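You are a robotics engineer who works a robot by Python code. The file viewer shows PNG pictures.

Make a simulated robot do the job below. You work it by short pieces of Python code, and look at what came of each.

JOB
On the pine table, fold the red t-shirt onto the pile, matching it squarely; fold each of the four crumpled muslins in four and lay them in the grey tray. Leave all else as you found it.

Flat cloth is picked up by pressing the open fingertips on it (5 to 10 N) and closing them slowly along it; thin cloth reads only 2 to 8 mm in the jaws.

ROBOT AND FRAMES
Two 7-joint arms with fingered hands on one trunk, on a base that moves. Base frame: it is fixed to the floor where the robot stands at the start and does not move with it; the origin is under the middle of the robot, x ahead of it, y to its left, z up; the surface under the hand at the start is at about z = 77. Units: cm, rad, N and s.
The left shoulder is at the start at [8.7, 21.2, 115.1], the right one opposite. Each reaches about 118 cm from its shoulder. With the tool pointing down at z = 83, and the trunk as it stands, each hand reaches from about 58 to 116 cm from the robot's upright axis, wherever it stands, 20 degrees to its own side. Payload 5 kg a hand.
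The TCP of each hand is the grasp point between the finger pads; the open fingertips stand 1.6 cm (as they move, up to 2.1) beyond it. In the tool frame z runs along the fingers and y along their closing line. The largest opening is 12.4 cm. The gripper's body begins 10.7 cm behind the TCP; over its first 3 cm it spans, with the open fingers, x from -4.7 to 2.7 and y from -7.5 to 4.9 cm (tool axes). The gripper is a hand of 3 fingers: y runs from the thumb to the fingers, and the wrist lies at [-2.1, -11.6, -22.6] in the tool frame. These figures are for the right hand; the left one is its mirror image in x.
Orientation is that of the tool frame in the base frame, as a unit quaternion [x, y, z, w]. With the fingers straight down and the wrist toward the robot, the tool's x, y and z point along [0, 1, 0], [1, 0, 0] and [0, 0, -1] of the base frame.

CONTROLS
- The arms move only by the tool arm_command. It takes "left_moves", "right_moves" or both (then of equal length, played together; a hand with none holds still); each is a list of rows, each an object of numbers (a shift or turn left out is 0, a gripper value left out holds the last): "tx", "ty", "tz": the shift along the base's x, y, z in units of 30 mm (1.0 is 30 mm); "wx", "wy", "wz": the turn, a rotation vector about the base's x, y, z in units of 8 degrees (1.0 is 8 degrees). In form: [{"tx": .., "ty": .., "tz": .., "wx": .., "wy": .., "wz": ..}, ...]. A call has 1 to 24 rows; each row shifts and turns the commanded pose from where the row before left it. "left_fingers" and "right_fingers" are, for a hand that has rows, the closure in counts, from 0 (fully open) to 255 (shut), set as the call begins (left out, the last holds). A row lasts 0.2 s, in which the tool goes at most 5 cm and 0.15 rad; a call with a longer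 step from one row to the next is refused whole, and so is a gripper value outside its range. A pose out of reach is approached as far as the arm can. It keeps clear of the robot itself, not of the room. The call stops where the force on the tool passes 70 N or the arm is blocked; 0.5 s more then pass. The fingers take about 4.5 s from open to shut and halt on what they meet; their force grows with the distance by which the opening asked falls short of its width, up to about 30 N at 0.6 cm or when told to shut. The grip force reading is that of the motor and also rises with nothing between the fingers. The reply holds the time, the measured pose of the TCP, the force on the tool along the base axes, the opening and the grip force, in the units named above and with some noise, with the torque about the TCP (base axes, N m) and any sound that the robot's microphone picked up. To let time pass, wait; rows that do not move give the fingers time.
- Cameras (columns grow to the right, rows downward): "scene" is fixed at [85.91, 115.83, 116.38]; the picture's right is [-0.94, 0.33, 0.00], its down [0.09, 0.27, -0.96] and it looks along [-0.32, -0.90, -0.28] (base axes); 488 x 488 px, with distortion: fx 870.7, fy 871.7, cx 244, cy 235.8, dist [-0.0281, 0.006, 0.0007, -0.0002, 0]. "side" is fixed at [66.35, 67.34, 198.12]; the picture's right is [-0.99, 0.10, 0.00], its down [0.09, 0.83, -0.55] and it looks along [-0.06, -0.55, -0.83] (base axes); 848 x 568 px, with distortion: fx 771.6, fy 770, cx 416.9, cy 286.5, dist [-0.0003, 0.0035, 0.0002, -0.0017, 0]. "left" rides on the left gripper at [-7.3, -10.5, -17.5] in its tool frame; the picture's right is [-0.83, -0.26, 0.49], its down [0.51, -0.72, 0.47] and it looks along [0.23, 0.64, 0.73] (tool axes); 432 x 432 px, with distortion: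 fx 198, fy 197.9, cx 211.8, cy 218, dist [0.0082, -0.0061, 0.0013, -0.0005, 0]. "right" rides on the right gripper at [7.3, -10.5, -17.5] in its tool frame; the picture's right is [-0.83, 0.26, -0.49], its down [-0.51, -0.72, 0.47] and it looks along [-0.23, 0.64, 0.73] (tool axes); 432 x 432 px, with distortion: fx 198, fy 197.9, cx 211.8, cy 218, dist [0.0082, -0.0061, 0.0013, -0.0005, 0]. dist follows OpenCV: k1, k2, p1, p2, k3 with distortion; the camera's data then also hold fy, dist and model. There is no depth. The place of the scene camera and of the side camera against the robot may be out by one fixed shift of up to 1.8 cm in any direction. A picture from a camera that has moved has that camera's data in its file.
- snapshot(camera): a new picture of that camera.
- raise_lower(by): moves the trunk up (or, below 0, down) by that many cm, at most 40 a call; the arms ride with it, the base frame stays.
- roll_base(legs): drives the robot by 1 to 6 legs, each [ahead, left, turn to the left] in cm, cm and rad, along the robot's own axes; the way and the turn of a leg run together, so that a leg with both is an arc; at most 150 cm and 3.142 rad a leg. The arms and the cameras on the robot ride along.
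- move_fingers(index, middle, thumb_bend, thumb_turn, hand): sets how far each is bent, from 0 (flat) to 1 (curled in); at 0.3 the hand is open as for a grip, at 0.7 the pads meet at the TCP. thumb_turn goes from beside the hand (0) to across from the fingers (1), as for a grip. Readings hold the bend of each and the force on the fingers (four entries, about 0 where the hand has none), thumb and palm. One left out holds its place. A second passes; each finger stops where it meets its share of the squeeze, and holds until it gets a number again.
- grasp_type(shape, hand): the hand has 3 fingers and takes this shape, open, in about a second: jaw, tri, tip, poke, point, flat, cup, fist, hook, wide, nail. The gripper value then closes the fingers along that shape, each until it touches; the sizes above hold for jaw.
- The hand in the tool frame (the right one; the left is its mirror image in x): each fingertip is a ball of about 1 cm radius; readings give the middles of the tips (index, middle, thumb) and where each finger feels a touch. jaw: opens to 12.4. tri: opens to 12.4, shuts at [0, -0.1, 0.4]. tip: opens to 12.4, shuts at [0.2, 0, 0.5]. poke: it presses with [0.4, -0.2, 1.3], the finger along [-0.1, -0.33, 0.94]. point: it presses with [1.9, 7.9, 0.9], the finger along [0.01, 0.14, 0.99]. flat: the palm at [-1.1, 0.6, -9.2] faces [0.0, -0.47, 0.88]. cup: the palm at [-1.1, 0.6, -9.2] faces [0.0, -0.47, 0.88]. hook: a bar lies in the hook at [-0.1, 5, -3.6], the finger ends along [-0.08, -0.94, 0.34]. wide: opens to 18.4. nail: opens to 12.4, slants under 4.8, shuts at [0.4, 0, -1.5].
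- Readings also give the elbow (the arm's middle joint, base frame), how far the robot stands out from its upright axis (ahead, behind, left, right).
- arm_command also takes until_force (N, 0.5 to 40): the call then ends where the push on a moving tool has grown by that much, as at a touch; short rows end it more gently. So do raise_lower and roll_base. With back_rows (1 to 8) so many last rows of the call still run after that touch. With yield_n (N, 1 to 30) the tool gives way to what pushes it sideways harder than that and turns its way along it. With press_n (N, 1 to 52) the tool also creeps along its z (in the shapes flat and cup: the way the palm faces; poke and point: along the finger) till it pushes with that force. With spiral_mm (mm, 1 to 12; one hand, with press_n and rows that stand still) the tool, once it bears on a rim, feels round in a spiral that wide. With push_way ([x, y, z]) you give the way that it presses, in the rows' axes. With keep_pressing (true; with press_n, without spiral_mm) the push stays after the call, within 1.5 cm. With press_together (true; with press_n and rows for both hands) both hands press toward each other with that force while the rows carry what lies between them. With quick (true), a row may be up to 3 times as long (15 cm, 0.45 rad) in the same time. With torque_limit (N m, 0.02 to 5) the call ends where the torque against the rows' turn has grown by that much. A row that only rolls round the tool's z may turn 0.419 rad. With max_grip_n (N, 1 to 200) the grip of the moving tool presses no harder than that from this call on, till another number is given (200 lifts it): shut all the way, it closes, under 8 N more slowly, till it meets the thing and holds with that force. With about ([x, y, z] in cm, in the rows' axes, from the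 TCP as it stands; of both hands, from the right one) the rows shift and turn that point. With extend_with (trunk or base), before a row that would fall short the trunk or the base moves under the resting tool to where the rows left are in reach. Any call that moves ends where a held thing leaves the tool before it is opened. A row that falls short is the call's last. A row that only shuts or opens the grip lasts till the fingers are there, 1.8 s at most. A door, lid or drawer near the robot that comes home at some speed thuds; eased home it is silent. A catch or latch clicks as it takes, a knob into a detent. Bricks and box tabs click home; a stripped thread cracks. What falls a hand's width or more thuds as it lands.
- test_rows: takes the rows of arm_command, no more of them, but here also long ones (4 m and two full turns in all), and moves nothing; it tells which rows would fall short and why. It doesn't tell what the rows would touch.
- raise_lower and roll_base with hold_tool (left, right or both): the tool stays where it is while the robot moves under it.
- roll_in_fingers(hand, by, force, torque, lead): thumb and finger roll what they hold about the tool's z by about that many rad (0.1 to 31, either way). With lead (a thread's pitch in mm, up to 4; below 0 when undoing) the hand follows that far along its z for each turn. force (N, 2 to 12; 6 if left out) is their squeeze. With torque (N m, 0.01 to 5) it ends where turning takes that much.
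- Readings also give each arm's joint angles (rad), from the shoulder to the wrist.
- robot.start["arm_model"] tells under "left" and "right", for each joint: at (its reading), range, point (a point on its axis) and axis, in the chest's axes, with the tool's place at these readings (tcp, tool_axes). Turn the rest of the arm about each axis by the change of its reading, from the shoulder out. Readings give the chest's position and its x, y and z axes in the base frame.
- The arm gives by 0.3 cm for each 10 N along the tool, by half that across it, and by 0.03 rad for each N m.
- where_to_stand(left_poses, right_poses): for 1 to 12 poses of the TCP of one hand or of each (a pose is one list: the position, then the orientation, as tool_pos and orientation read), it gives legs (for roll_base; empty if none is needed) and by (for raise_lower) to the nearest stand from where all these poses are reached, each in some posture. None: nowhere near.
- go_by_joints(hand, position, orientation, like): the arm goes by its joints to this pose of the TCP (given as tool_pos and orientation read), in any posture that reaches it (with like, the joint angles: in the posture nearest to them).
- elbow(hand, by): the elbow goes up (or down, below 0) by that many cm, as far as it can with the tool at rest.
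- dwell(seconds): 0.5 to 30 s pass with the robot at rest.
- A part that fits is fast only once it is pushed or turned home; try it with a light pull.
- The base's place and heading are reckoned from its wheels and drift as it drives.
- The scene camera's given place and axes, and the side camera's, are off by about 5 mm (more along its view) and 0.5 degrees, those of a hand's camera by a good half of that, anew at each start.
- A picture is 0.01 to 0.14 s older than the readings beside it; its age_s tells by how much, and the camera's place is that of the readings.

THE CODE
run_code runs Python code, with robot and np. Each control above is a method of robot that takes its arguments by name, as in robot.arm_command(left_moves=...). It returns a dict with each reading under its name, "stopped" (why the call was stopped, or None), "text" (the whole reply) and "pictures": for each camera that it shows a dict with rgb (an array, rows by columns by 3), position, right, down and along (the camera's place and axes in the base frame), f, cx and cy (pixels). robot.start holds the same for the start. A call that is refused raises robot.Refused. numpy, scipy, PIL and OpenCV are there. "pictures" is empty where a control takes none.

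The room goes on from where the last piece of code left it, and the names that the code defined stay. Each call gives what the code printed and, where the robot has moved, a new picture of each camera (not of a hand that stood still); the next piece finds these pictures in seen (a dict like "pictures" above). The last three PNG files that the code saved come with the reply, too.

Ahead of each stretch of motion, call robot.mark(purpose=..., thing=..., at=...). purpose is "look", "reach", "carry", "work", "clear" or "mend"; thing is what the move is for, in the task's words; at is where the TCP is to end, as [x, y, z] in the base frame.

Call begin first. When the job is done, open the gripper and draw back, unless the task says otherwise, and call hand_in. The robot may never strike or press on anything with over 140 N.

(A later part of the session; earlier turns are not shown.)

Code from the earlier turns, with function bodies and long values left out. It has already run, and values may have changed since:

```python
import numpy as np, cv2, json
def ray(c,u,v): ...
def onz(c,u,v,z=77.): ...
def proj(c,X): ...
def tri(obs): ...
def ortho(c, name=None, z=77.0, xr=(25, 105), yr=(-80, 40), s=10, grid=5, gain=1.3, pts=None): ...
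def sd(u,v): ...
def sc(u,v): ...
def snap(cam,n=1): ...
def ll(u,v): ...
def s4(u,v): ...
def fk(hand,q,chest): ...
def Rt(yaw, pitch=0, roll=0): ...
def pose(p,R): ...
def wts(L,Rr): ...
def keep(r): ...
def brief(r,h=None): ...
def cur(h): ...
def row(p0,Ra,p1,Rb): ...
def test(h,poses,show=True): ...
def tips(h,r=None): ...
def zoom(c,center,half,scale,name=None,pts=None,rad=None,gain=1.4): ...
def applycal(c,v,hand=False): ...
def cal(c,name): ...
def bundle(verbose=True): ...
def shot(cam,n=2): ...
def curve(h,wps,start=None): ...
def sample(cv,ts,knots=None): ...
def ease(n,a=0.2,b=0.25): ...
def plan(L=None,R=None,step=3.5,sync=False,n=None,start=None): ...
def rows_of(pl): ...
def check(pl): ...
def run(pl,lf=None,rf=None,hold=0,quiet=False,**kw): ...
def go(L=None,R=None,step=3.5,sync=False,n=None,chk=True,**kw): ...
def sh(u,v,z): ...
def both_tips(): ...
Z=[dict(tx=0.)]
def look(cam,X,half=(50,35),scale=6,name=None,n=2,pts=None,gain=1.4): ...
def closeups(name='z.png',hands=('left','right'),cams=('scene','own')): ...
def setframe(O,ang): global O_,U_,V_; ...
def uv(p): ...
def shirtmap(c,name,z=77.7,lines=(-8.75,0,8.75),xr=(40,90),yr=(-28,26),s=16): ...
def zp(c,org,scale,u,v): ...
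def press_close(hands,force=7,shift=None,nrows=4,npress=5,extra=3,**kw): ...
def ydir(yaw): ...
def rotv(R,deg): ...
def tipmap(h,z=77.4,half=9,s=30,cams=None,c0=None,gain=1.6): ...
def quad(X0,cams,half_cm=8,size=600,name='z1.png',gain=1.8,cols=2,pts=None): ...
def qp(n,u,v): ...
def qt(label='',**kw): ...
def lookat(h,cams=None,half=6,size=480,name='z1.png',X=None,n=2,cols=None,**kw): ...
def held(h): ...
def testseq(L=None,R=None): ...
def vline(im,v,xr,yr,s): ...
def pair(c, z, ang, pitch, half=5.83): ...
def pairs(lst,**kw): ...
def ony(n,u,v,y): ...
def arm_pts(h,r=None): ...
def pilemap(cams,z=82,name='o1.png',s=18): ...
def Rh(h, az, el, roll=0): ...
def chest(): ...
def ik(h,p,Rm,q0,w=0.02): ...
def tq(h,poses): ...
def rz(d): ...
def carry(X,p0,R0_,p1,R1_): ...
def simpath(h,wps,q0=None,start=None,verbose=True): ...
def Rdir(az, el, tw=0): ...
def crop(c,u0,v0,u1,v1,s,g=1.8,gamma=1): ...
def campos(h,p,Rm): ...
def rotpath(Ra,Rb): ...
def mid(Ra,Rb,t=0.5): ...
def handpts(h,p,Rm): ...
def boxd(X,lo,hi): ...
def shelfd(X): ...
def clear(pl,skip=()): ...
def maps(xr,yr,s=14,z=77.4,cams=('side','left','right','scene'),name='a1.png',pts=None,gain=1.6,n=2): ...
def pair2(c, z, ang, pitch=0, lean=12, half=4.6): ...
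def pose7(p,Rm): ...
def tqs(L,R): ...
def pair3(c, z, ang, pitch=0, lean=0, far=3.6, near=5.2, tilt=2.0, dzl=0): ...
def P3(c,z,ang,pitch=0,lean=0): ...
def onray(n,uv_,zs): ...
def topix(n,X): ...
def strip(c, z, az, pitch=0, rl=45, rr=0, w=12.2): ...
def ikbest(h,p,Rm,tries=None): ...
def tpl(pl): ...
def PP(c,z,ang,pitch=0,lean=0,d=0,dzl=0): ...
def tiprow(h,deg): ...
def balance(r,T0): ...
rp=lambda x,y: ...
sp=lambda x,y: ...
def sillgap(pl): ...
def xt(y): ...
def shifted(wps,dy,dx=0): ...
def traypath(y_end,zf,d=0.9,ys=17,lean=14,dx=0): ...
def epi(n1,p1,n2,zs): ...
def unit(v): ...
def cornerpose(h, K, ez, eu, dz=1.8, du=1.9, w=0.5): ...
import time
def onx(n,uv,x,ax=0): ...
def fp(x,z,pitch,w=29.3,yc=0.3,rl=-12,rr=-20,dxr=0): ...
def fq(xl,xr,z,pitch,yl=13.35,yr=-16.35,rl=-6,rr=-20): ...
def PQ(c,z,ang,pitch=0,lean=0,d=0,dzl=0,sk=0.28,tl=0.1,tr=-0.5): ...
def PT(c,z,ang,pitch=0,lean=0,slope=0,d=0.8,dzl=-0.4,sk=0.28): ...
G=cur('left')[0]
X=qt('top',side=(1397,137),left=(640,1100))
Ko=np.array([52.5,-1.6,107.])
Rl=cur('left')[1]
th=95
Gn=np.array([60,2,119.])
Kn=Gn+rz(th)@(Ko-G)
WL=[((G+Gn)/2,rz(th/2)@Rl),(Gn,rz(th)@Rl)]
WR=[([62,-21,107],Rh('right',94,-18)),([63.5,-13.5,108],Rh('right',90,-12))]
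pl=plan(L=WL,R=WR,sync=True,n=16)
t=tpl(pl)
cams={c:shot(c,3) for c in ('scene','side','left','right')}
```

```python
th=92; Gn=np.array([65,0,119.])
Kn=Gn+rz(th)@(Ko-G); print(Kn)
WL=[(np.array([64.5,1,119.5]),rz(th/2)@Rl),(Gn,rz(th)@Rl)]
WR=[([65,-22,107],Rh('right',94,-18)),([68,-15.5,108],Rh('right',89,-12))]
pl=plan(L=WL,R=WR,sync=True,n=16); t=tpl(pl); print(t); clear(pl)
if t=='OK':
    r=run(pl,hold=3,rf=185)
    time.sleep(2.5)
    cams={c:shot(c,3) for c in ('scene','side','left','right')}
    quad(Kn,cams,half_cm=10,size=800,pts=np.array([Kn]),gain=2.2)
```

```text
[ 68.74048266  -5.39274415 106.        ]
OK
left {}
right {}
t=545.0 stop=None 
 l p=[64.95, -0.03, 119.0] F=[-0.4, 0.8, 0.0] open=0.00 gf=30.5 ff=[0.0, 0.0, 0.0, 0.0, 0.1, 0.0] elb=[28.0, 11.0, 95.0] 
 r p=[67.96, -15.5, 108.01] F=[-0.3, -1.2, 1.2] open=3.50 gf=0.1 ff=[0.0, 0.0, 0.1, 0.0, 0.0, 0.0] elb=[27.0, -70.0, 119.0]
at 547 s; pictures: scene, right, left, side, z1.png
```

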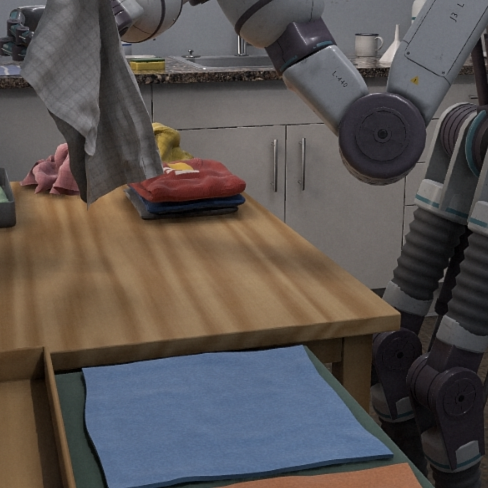

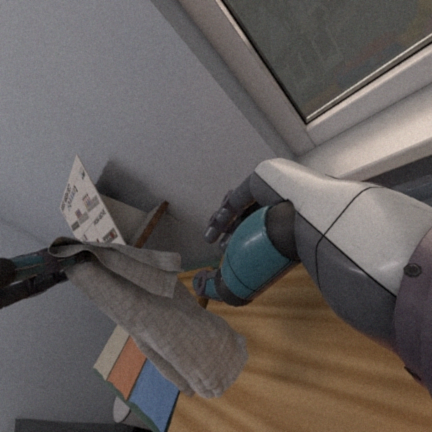

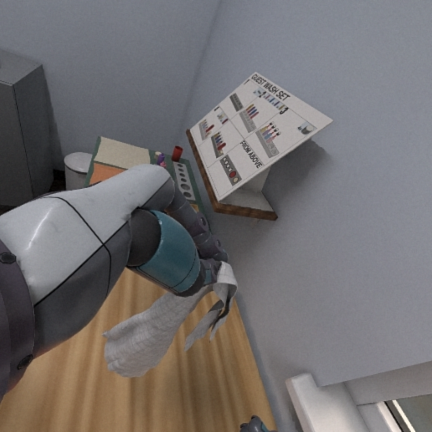

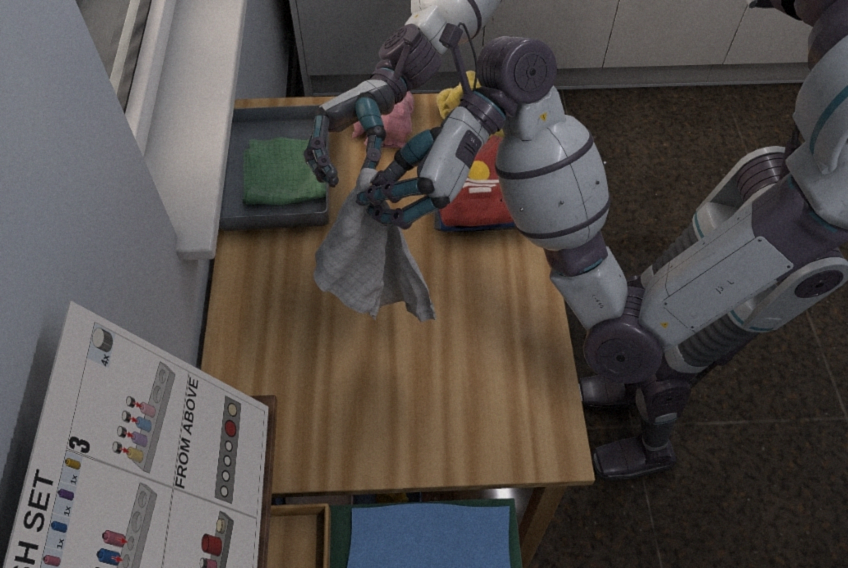

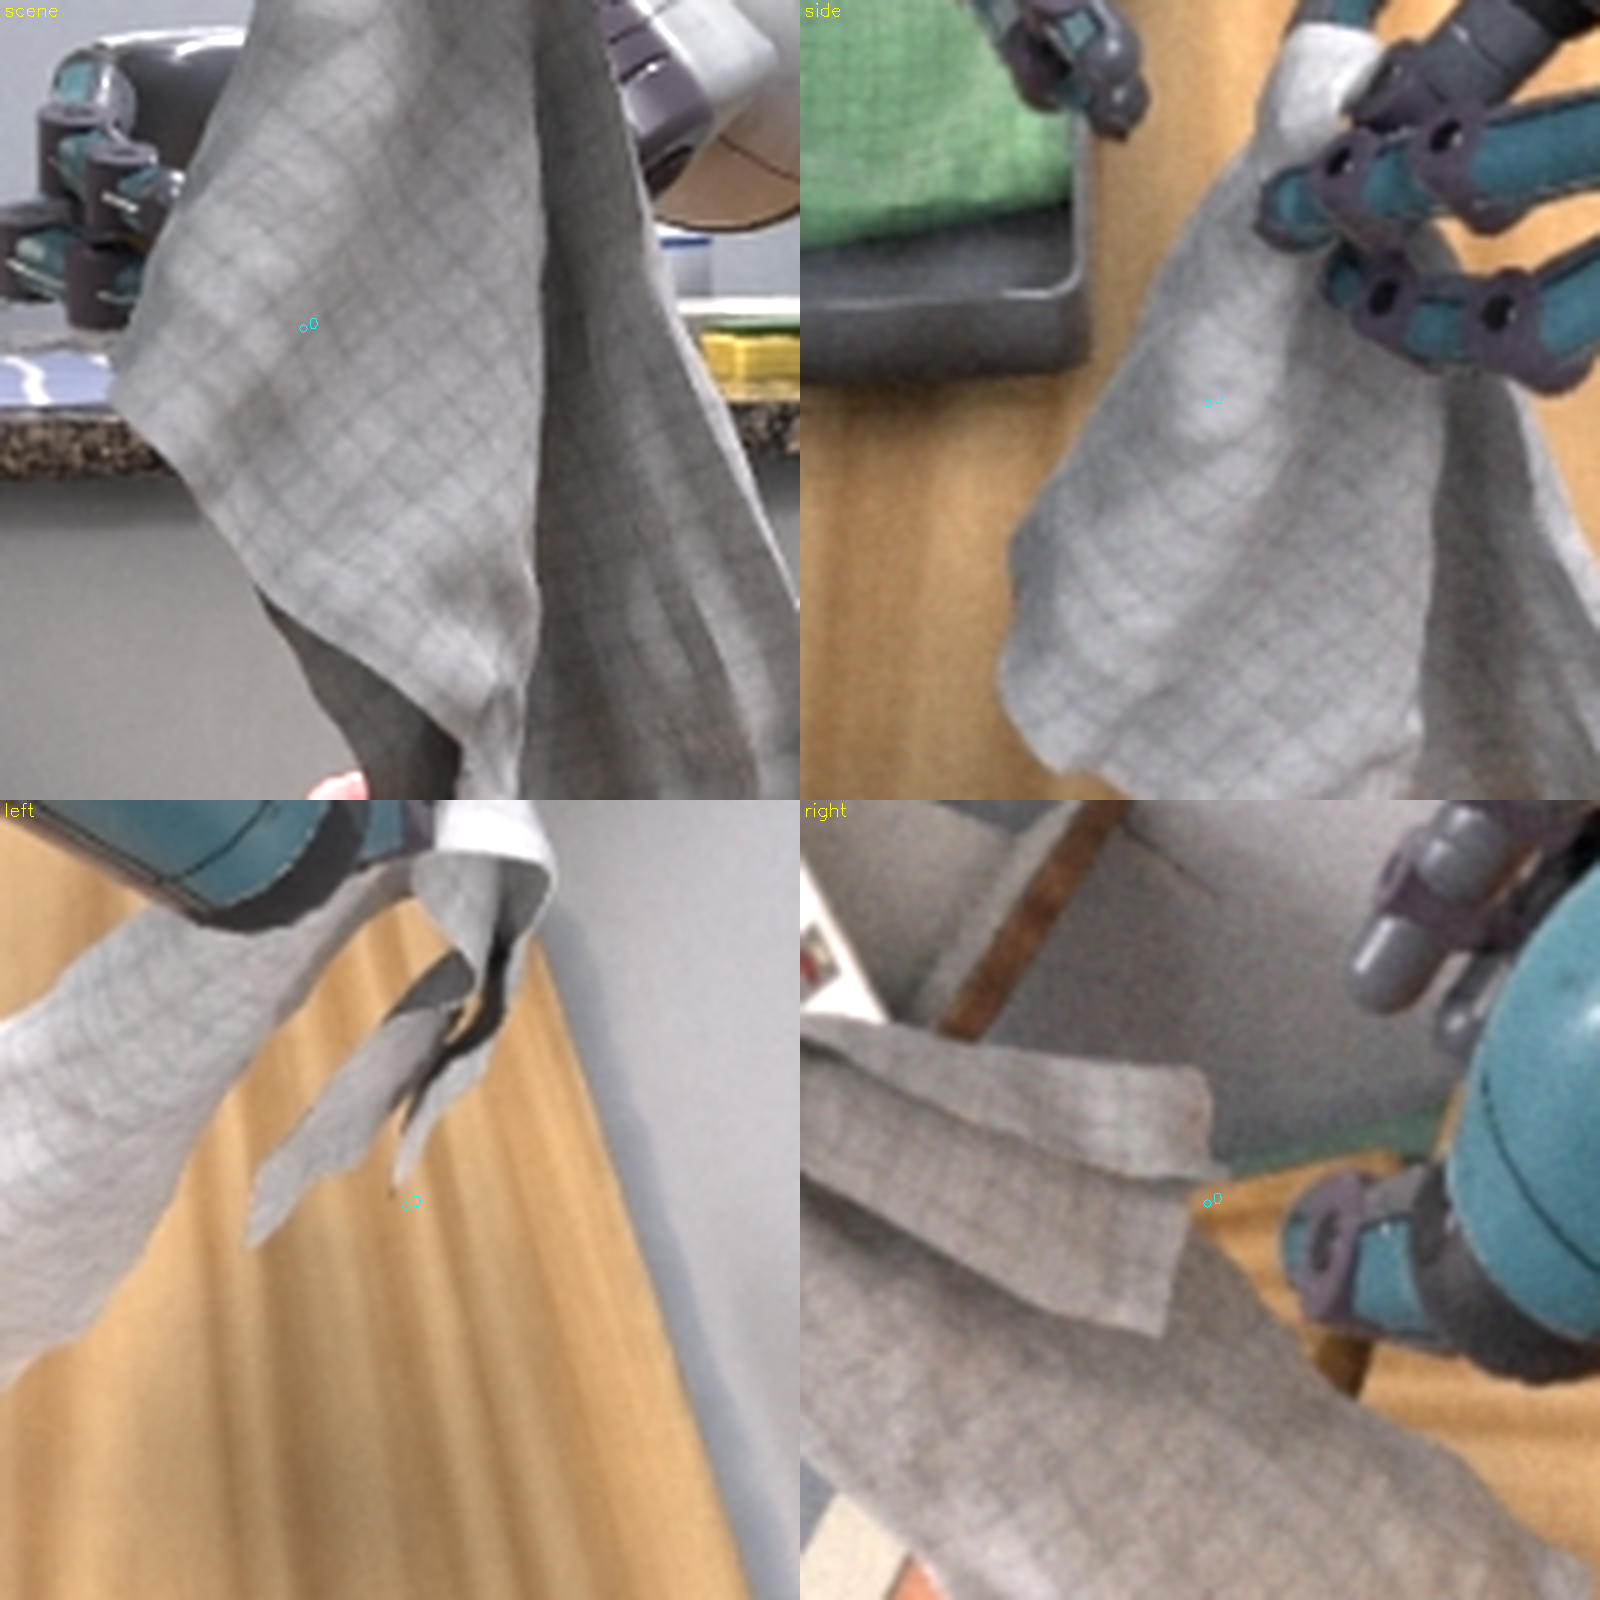

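```python
G=cur('left')[0]
K1=qt('outer',right=(1228,1172),left=(392,1193)); K2=qt('inner',right=(1160,1335),left=(243,1250))
print(np.linalg.norm(K1-G),np.linalg.norm(K2-G))
print('outer bottom',epi('right',(1205,1072),'left',[103,104,105,106,107]))
print('outer bottom2',epi('right',(1212,1130),'left',[104,105,106,107]))
print('outer up',epi('right',(1050,1160),'left',[108,109,110,111]))
print('inner bottom',epi('right',(1192,1200),'left',[103,104,105,106,107]))
print('inner up',epi('right',(1030,1300),'left',[108,109,110,111]))
quad(K1+[-1.5,0,2],{k:cams[k] for k in ('left','right')},half_cm=6,size=850,gain=2.6,name='z2.png',pts=np.array([K1,K2]))
```

```text
outer [ 69.35  -5.04 105.42] [0.55 0.55]
inner [ 65.05  -5.3  105.71] [0.44 0.44]
15.128664845253194 14.297097607556582
outer bottom [([77.5, 4.6, 103.0], [503.0, 852.0]), ([76.2, 2.3, 104.0], [508.0, 905.0]), ([74.9, 0.1, 105.0], [514.0, 965.0]), ([73.6, -2.2, 106.0], [520.0, 1035.0]), ([72.3, -4.4, 107.0], [528.0, 1118.0])]
outer bottom2 [([73.4, 0.1, 104.0], [458.0, 986.0]), ([72.3, -2.0, 105.0], [464.0, 1052.0]), ([71.1, -4.1, 106.0], [471.0, 1128.0]), ([70.0, -6.2, 107.0], [479.0, 1218.0])]
outer up [([70.2, 0.8, 108.0], [414.0, 917.0]), ([69.0, -2.1, 109.0], [423.0, 1020.0]), ([67.7, -5.1, 110.0], [435.0, 1147.0]), ([66.5, -8.0, 111.0], [450.0, 1310.0])]
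inner bottom [([71.8, 1.6, 103.0], [386.0, 960.0]), ([70.9, -0.5, 104.0], [391.0, 1019.0]), ([69.9, -2.5, 105.0], [398.0, 1088.0]), ([69.0, -4.6, 106.0], [405.0, 1168.0]), ([68.0, -6.6, 107.0], [414.0, 1262.0])]
inner up [([65.7, -2.5, 108.0], [291.0, 1079.0]), ([64.8, -5.2, 109.0], [302.0, 1199.0]), ([64.0, -7.8, 110.0], [315.0, 1348.0]), ([63.2, -10.4, 111.0], [332.0, 1537.0])]
at 547 s; pictures: z2.png
```

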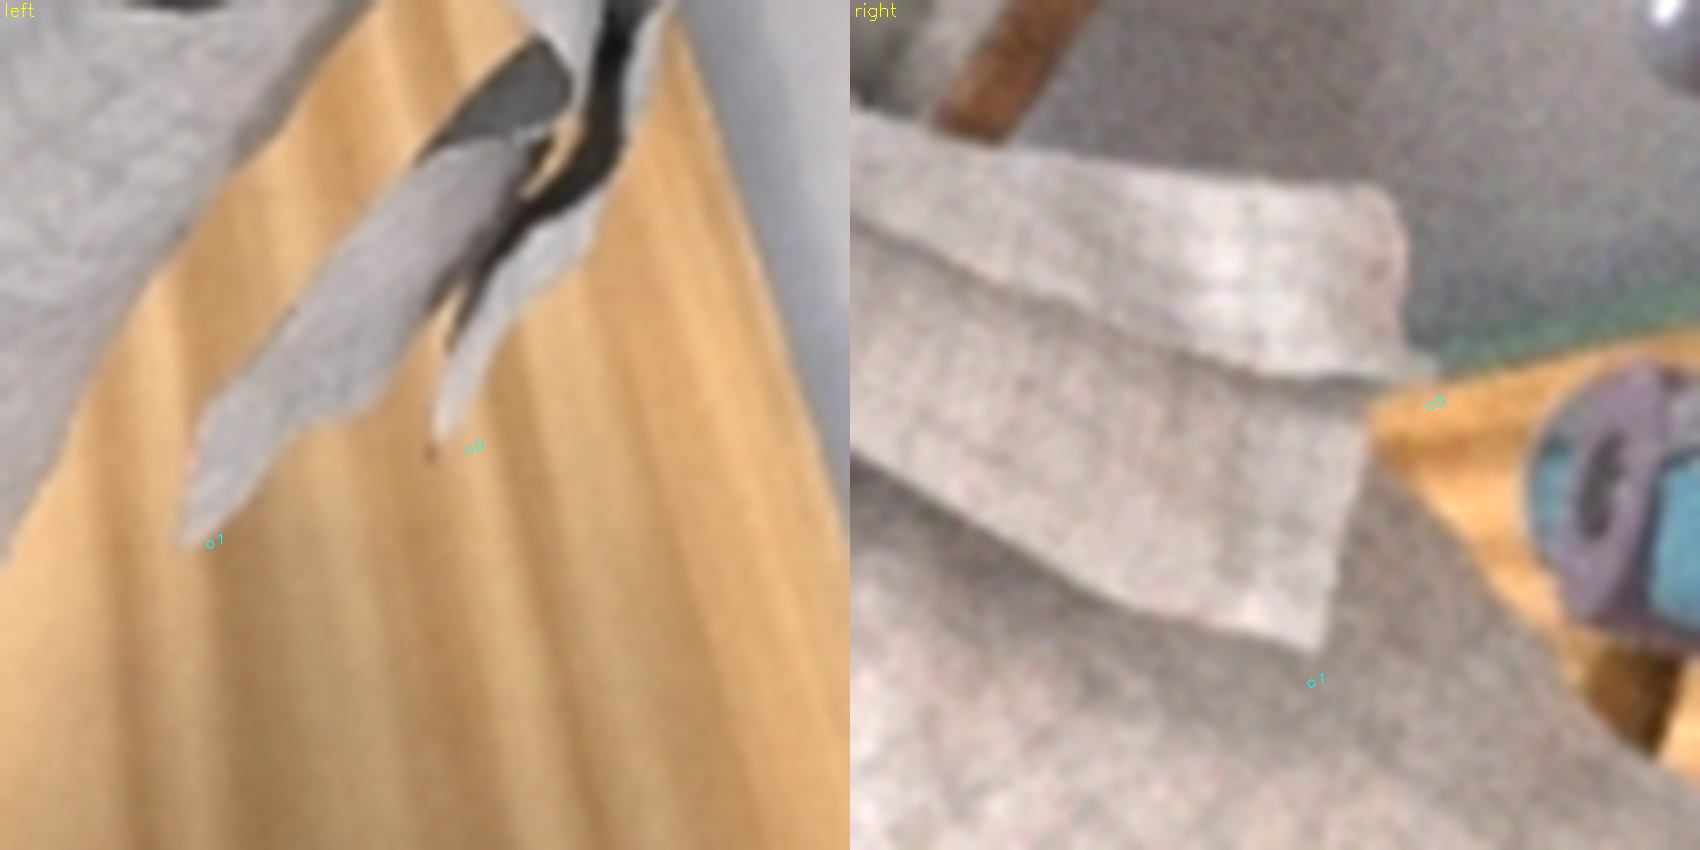

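```python
for az in (50,58,66):
    Rm=Rh('right',az,-10); P=np.array([66.3,-4.3,107.6])
    W=[(P-8*Rm[:,2]+[1,-1.5,0],mid(cur('right')[1],Rm,0.7)),(P-4*Rm[:,2],Rm),(P,Rm)]
    pl=plan(R=W,step=2.2); print(az,tpl(pl)[:150]); clear(pl)
    print('wrist',(P+Rm@np.array([-2.1,-11.6,-22.6])).round(1),'cam',(P+Rm@np.array([7.3,-10.5,-17.5])).round(1))
pL,RL=cur('left'); print('L wrist',(pL+RL@np.array([2.1,-11.6,-22.6])).round(1),'L cam',(pL+RL@np.array([-7.3,-10.5,-17.5])).round(1))
```

```text
50 right hand would fall short: row 12, 13 (row 12: the arm would meet the other arm; short by 1.4 cm and 0.0 rad; the last pose is in reach with the tru
right {}
wrist [ 42.9 -14.2 109.5] cam [ 48.   -9.8 117.8]
58 OK
right {}
wrist [ 44.5 -17.3 109.5] cam [ 48.9 -12.3 117.8]
66 OK
right {}
wrist [ 46.5 -20.2 109.5] cam [ 50.2 -14.6 117.8]
L wrist [ 44.7 -10.6 130.2] L cam [ 54.3 -10.  135. ]
at 547 s; pictures: scene, side
```

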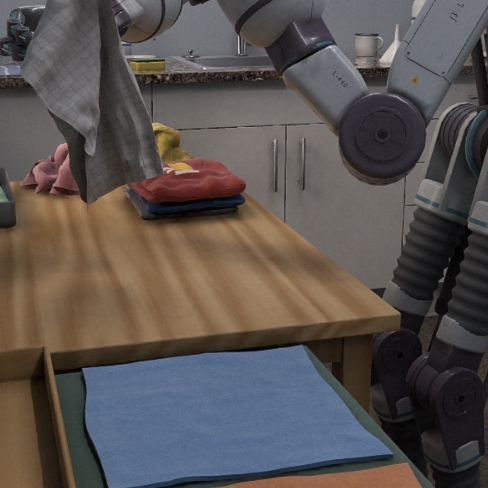

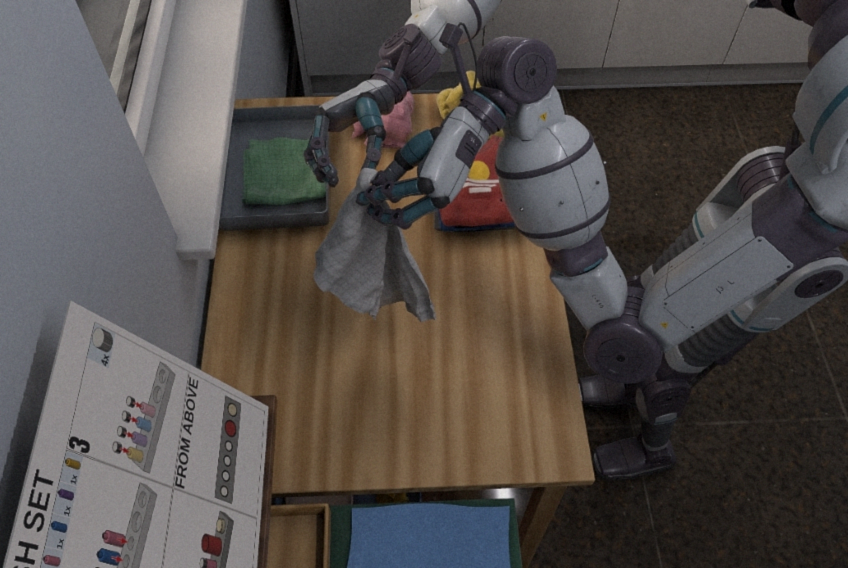

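```python
Rm=Rh('right',66,-4); P=np.array([66.1,-4.35,107.5])
W=[(P-8*Rm[:,2]+[1.5,-1,0],mid(cur('right')[1],Rm,0.7)),(P-4*Rm[:,2]+[-0.3,0,0],Rm),(P,Rm)]
pl=plan(R=W,step=2.0); t=tpl(pl); print(t)
if t=='OK':
    r=run(pl,rf=200,hold=1)
    cams={c:shot(c,3) for c in ('left','right')}
    quad(P,cams,half_cm=6.5,size=850,gain=2.6,pts=np.array([P]))
```

```text
OK
t=550.0 stop=None 
 r p=[66.07, -4.32, 107.49] F=[0.5, -1.0, 1.4] open=2.51 gf=0.1 ff=[0.1, 0.1, 0.0, 0.1, 0.0, 0.0] elb=[18.0, -53.0, 95.0]
at 551 s; pictures: scene, right, side, z1.png
```

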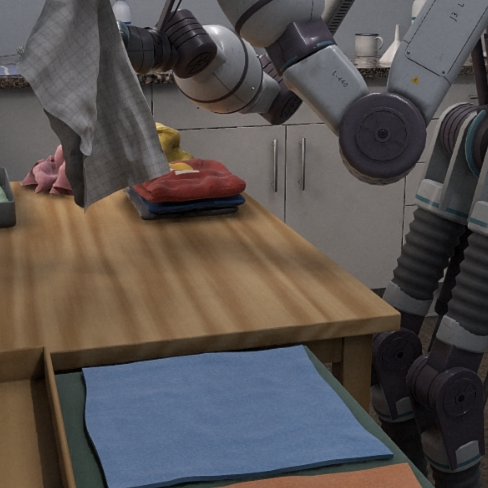

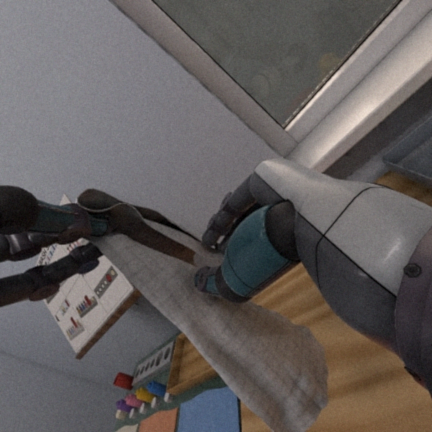

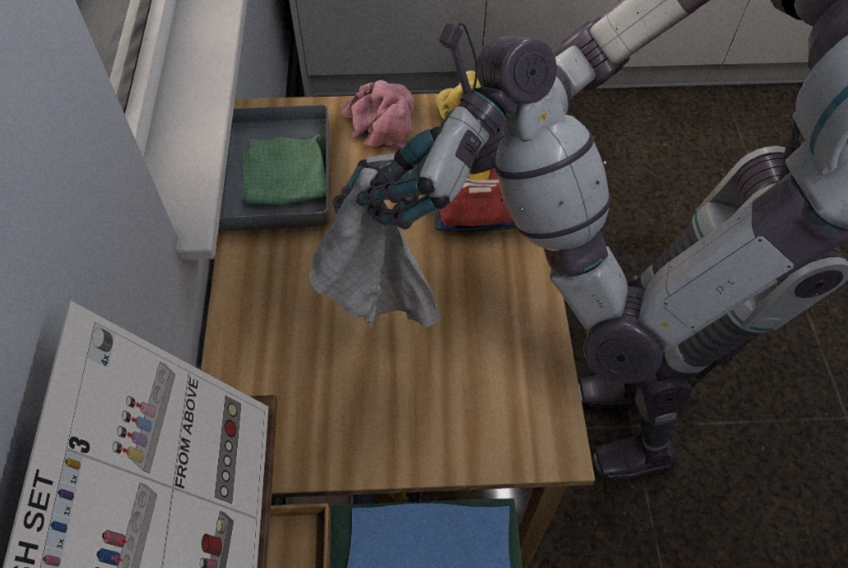

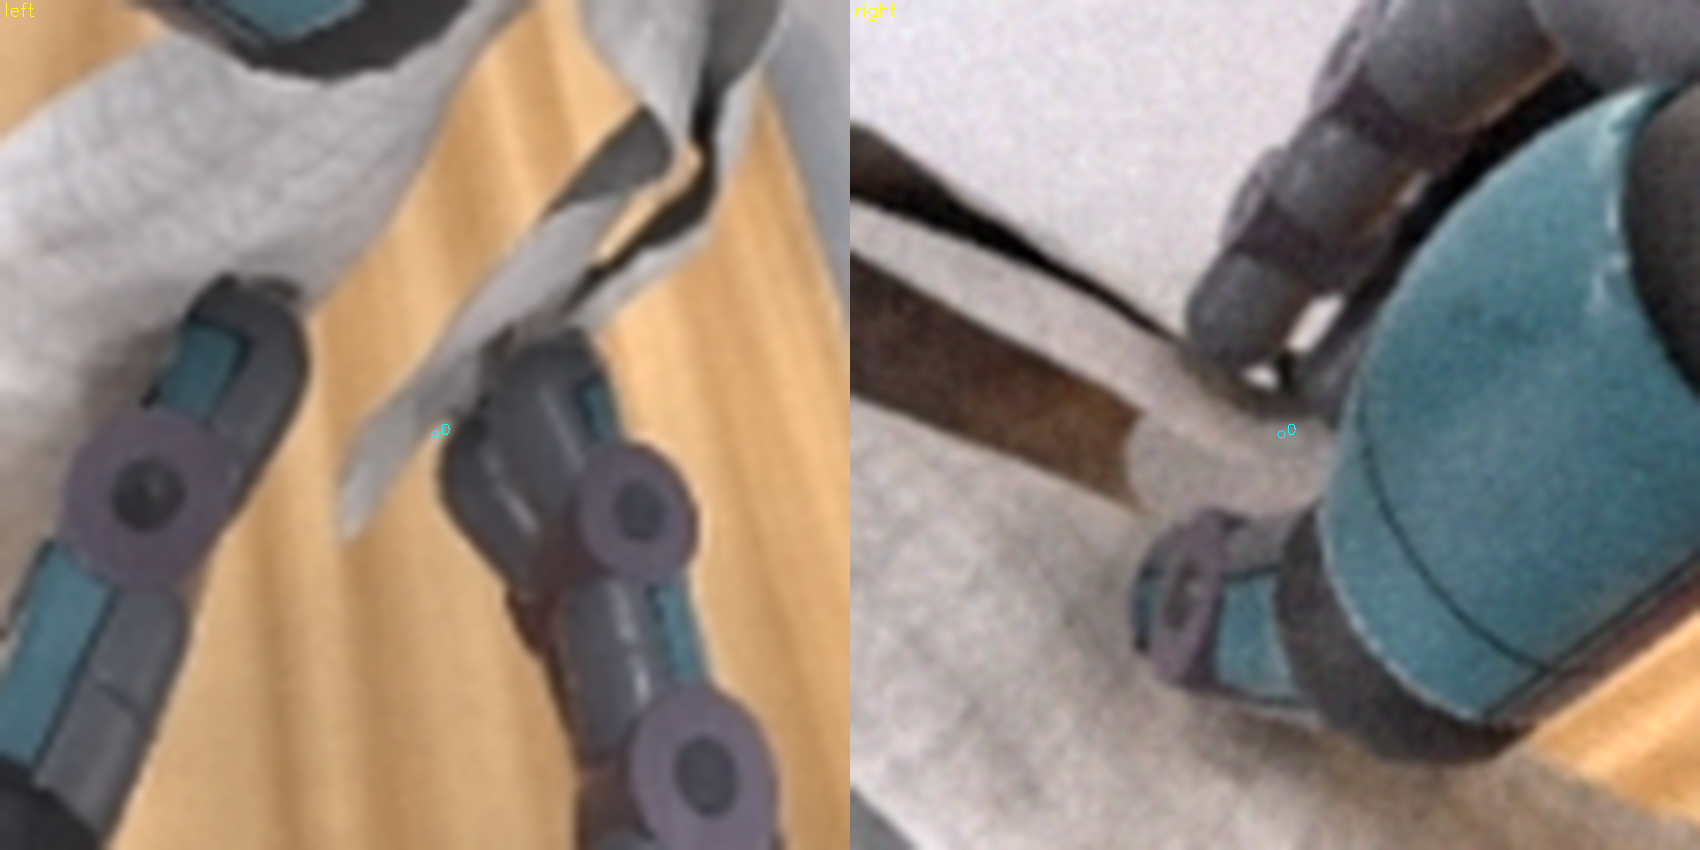

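```python
r=keep(robot.arm_command(right_moves=Z*4,right_fingers=255)); brief(r,'right')
cams={c:shot(c,3) for c in ('left','right')}
quad(P,cams,half_cm=6.5,size=850,gain=2.6,pts=np.array([P]))
print(r['left_joint angles'],r['right_joint angles'])
```

```text
t=553.6 stop=None 
 r p=[66.08, -4.32, 107.49] F=[0.5, -0.8, 1.4] open=0.00 gf=29.8 ff=[0.0, 0.0, 0.0, 0.0, 0.0, 0.0] elb=[18.0, -53.0, 95.0]
[0.696, 0.077, -0.562, 2.224, -0.777, -2.011, 1.847] [0.513, 0.469, -0.737, 2.039, -0.232, -0.548, 2.295]
at 555 s; pictures: scene, right, side, z1.png
```

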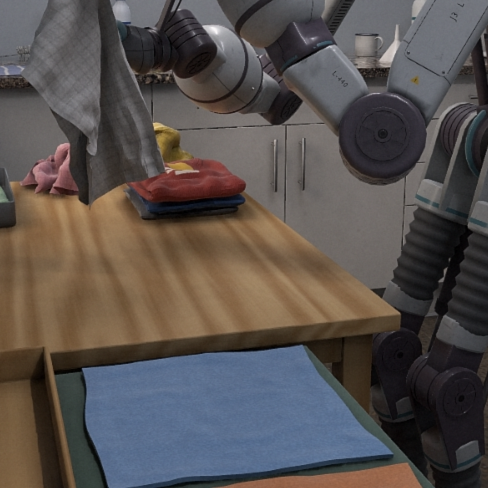

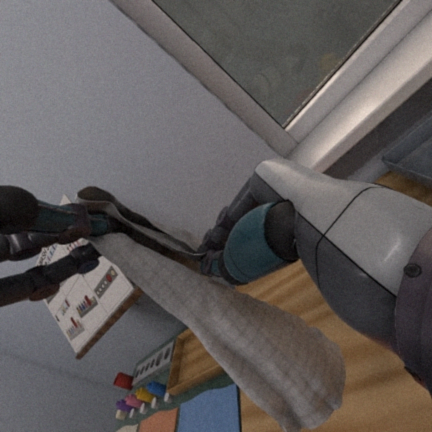

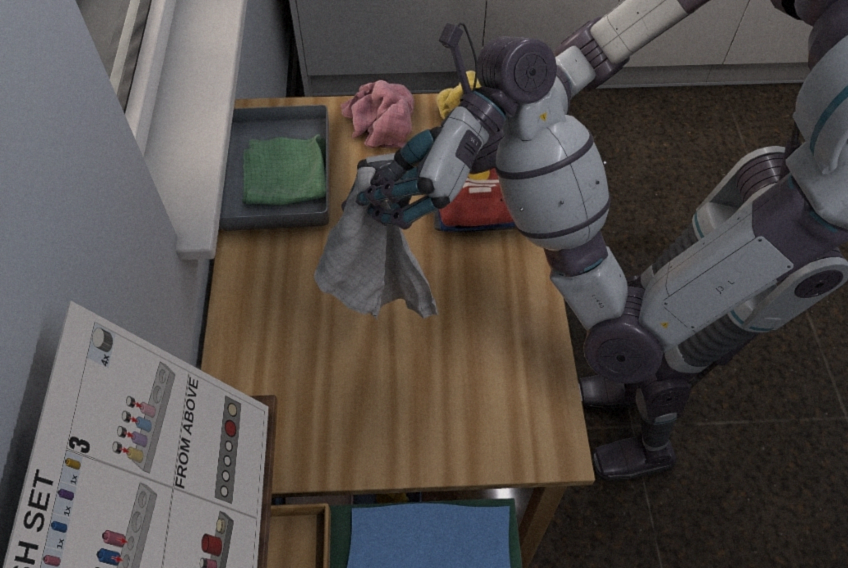

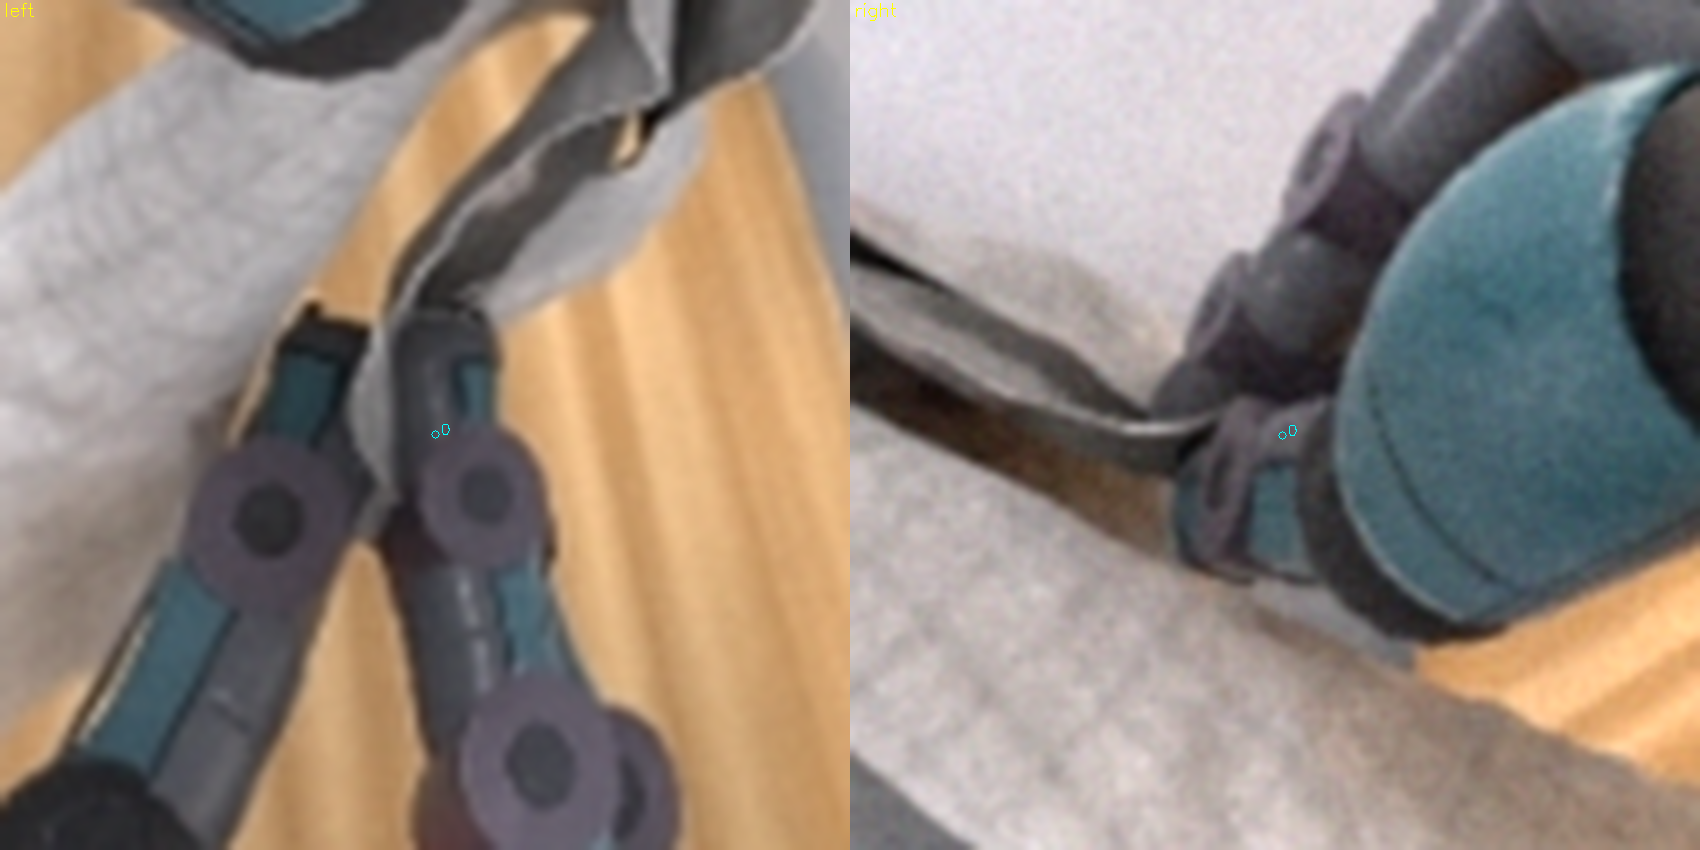

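```python
pL,RL=cur('left')
WR1=[([65.5,-7,113],Rh('right',85,-10)),([64,-9,121],Rh('right',105,-25))]
WL1=[([65,1,121.5],rz(-35)@RL),([64,2.5,123],rz(-80)@RL)]
WR2=[([61,-10,126],Rt(0,-14,30)),([60,-9,128],Rt(0,-5,-5)),([60,-9,128.5],Rt(0,0,-30))]
WL2=[([62,12,117],Rh('left',-95,-35)),([59,18,108],Rh('left',-98,-22)),([56,17,101],Rh('left',-98,-10))]
print(tqs(WL1+WL2,WR1+WR2))
pl=plan(L=WL1,R=WR1,sync=True); print(tpl(pl)); print(np.linalg.norm(pl['left'][0]-pl['right'][0],axis=1).round(1))
```

```text
OK
OK
[12.3 12.3 12.2 12.1 11.9 11.7 11.5 11.4 11.4 11.4 11.5 11.6 11.7]
at 555 s; pictures: scene, side
```

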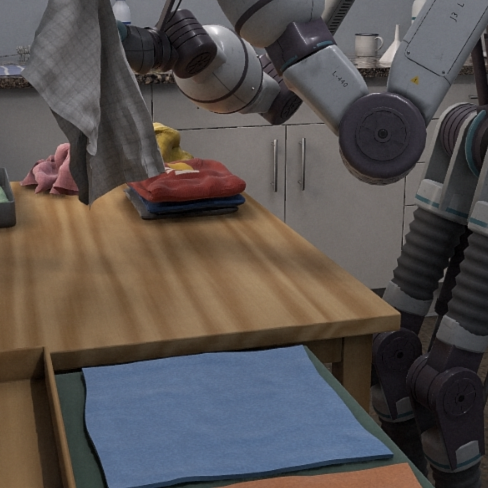

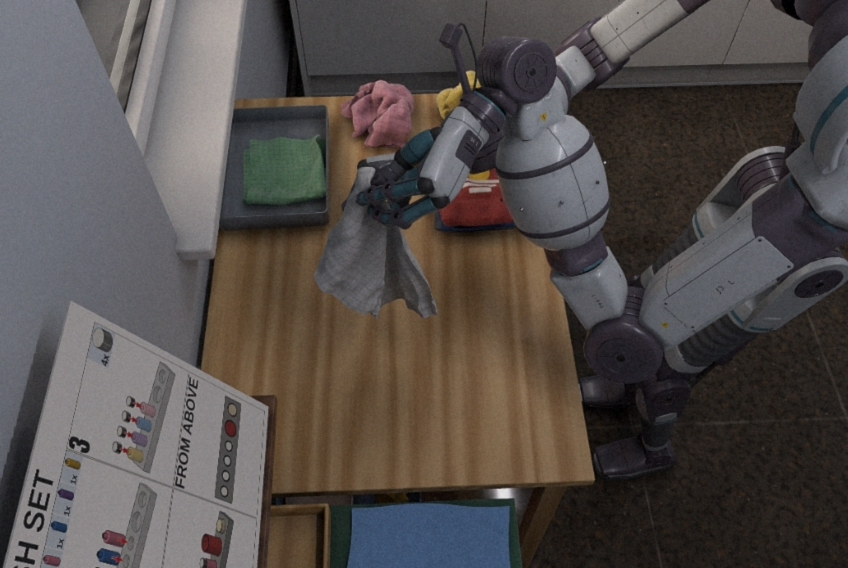

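```python
r=run(pl,hold=2)
time.sleep(1.5)
cams={c:shot(c,2) for c in ('scene','side','left','right')}
quad(np.array([64,-3,107.]),cams,half_cm=20,size=800)
```

```text
t=558.1 stop=None 
 l p=[63.97, 2.6, 123.04] F=[-0.6, 0.8, 0.2] open=0.00 gf=30.2 ff=[0.0, 0.0, 0.0, 0.1, 0.0, 0.1] elb=[25.0, 29.0, 99.0] 
 r p=[64.05, -8.97, 121.01] F=[-0.4, -0.9, 0.7] open=0.00 gf=30.3 ff=[0.0, 0.0, 0.0, 0.0, 0.1, 0.0] elb=[35.0, -66.0, 146.0]
at 559 s; pictures: scene, right, left, side, z1.png
```

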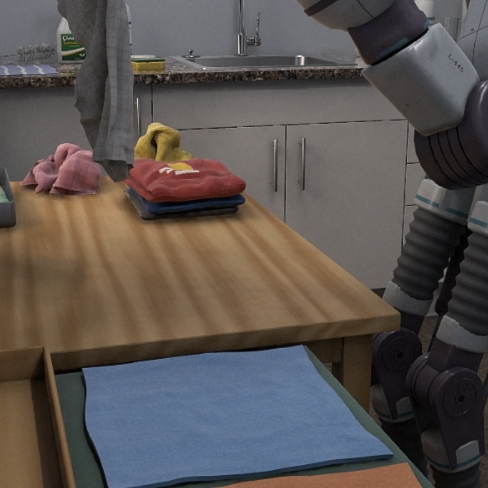

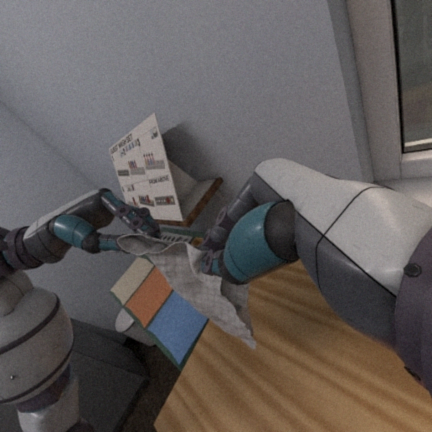

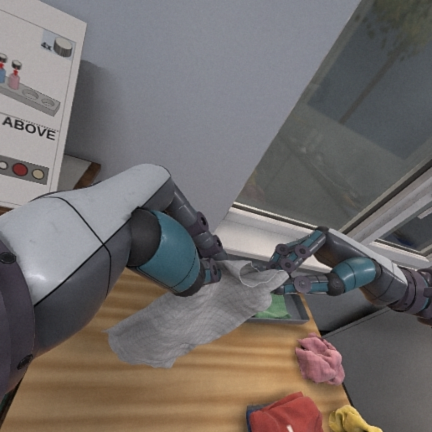

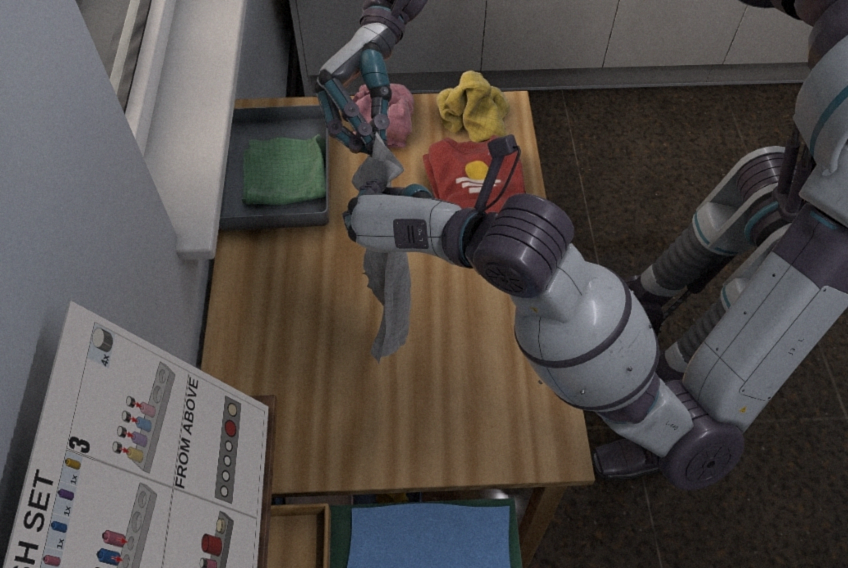

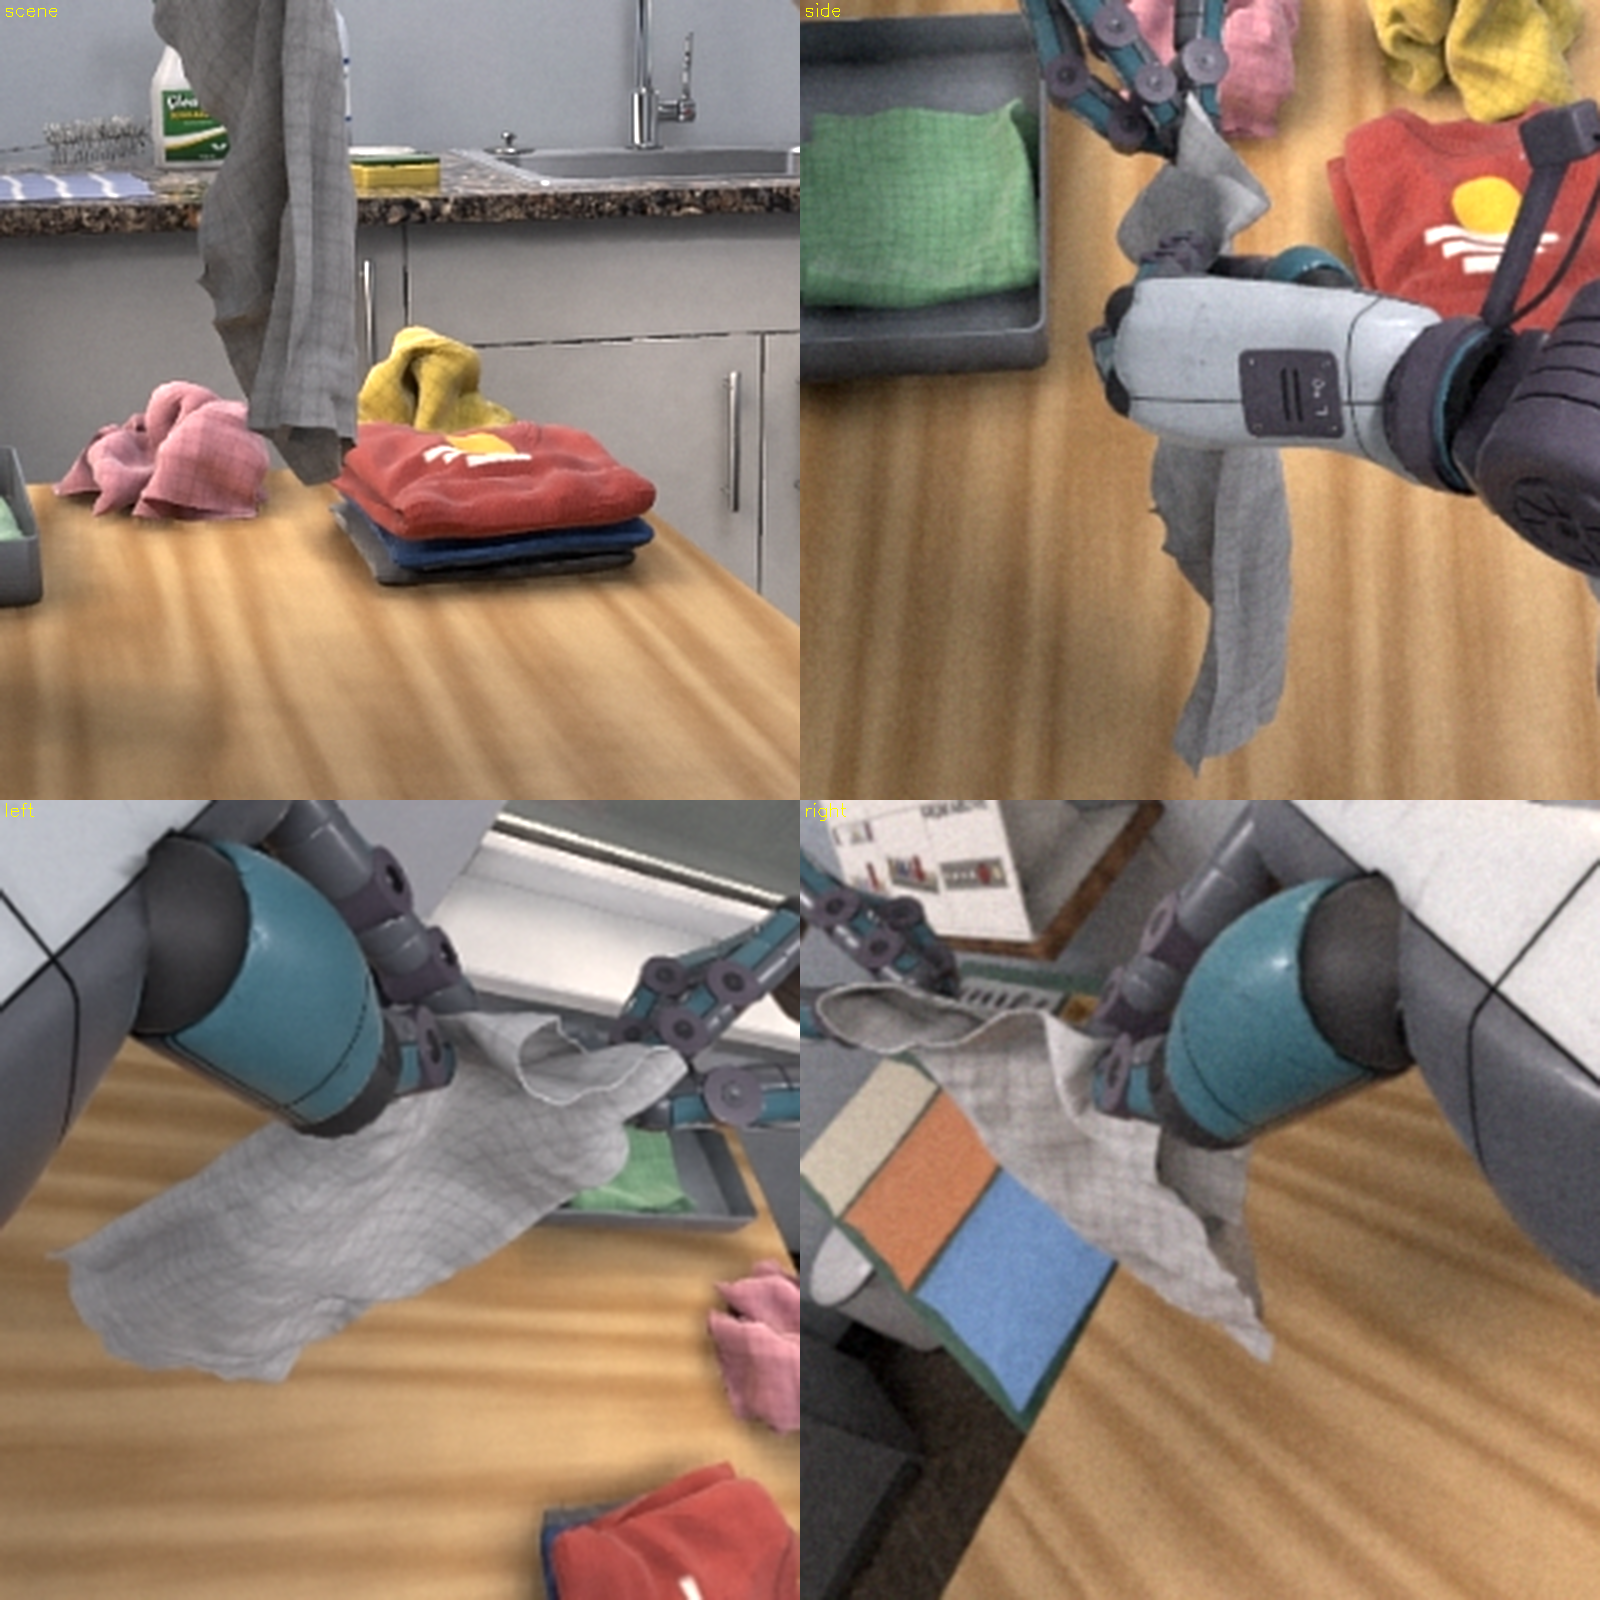

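```python
r=keep(robot.arm_command(left_moves=Z*2,left_fingers=170)); brief(r,'left')
pl=plan(L=WL2,R=WR2,sync=True); t=tpl(pl); print(t); clear(pl)
if t=='OK':
    r=run(pl,hold=3)
    time.sleep(3)
    cams={c:shot(c,2) for c in ('scene','side','left','right')}
    quad(np.array([60,-6,105.]),cams,half_cm=24,size=800)
```

```text
t=560.7 stop=None 
 l p=[63.98, 2.57, 123.04] F=[-0.5, 0.9, 0.4] open=4.19 gf=0.1 ff=[0.0, 0.0, 0.0, 0.0, 0.0, 0.1] elb=[25.0, 29.0, 99.0]
OK
left {}
right {}
t=565.6 stop=None 
 l p=[56.04, 16.94, 100.99] F=[-0.4, 1.1, 0.0] open=4.19 gf=0.1 ff=[0.0, 0.0, 0.1, 0.0, 0.1, 0.0] elb=[8.0, 26.0, 91.0] 
 r p=[60.0, -8.98, 128.51] F=[0.1, 1.2, -0.1] open=0.00 gf=30.0 ff=[0.0, 0.0, 0.0, 0.0, 0.1, 0.1] elb=[38.0, -39.0, 167.0]
at 568 s; pictures: scene, right, left, side, z1.png
```

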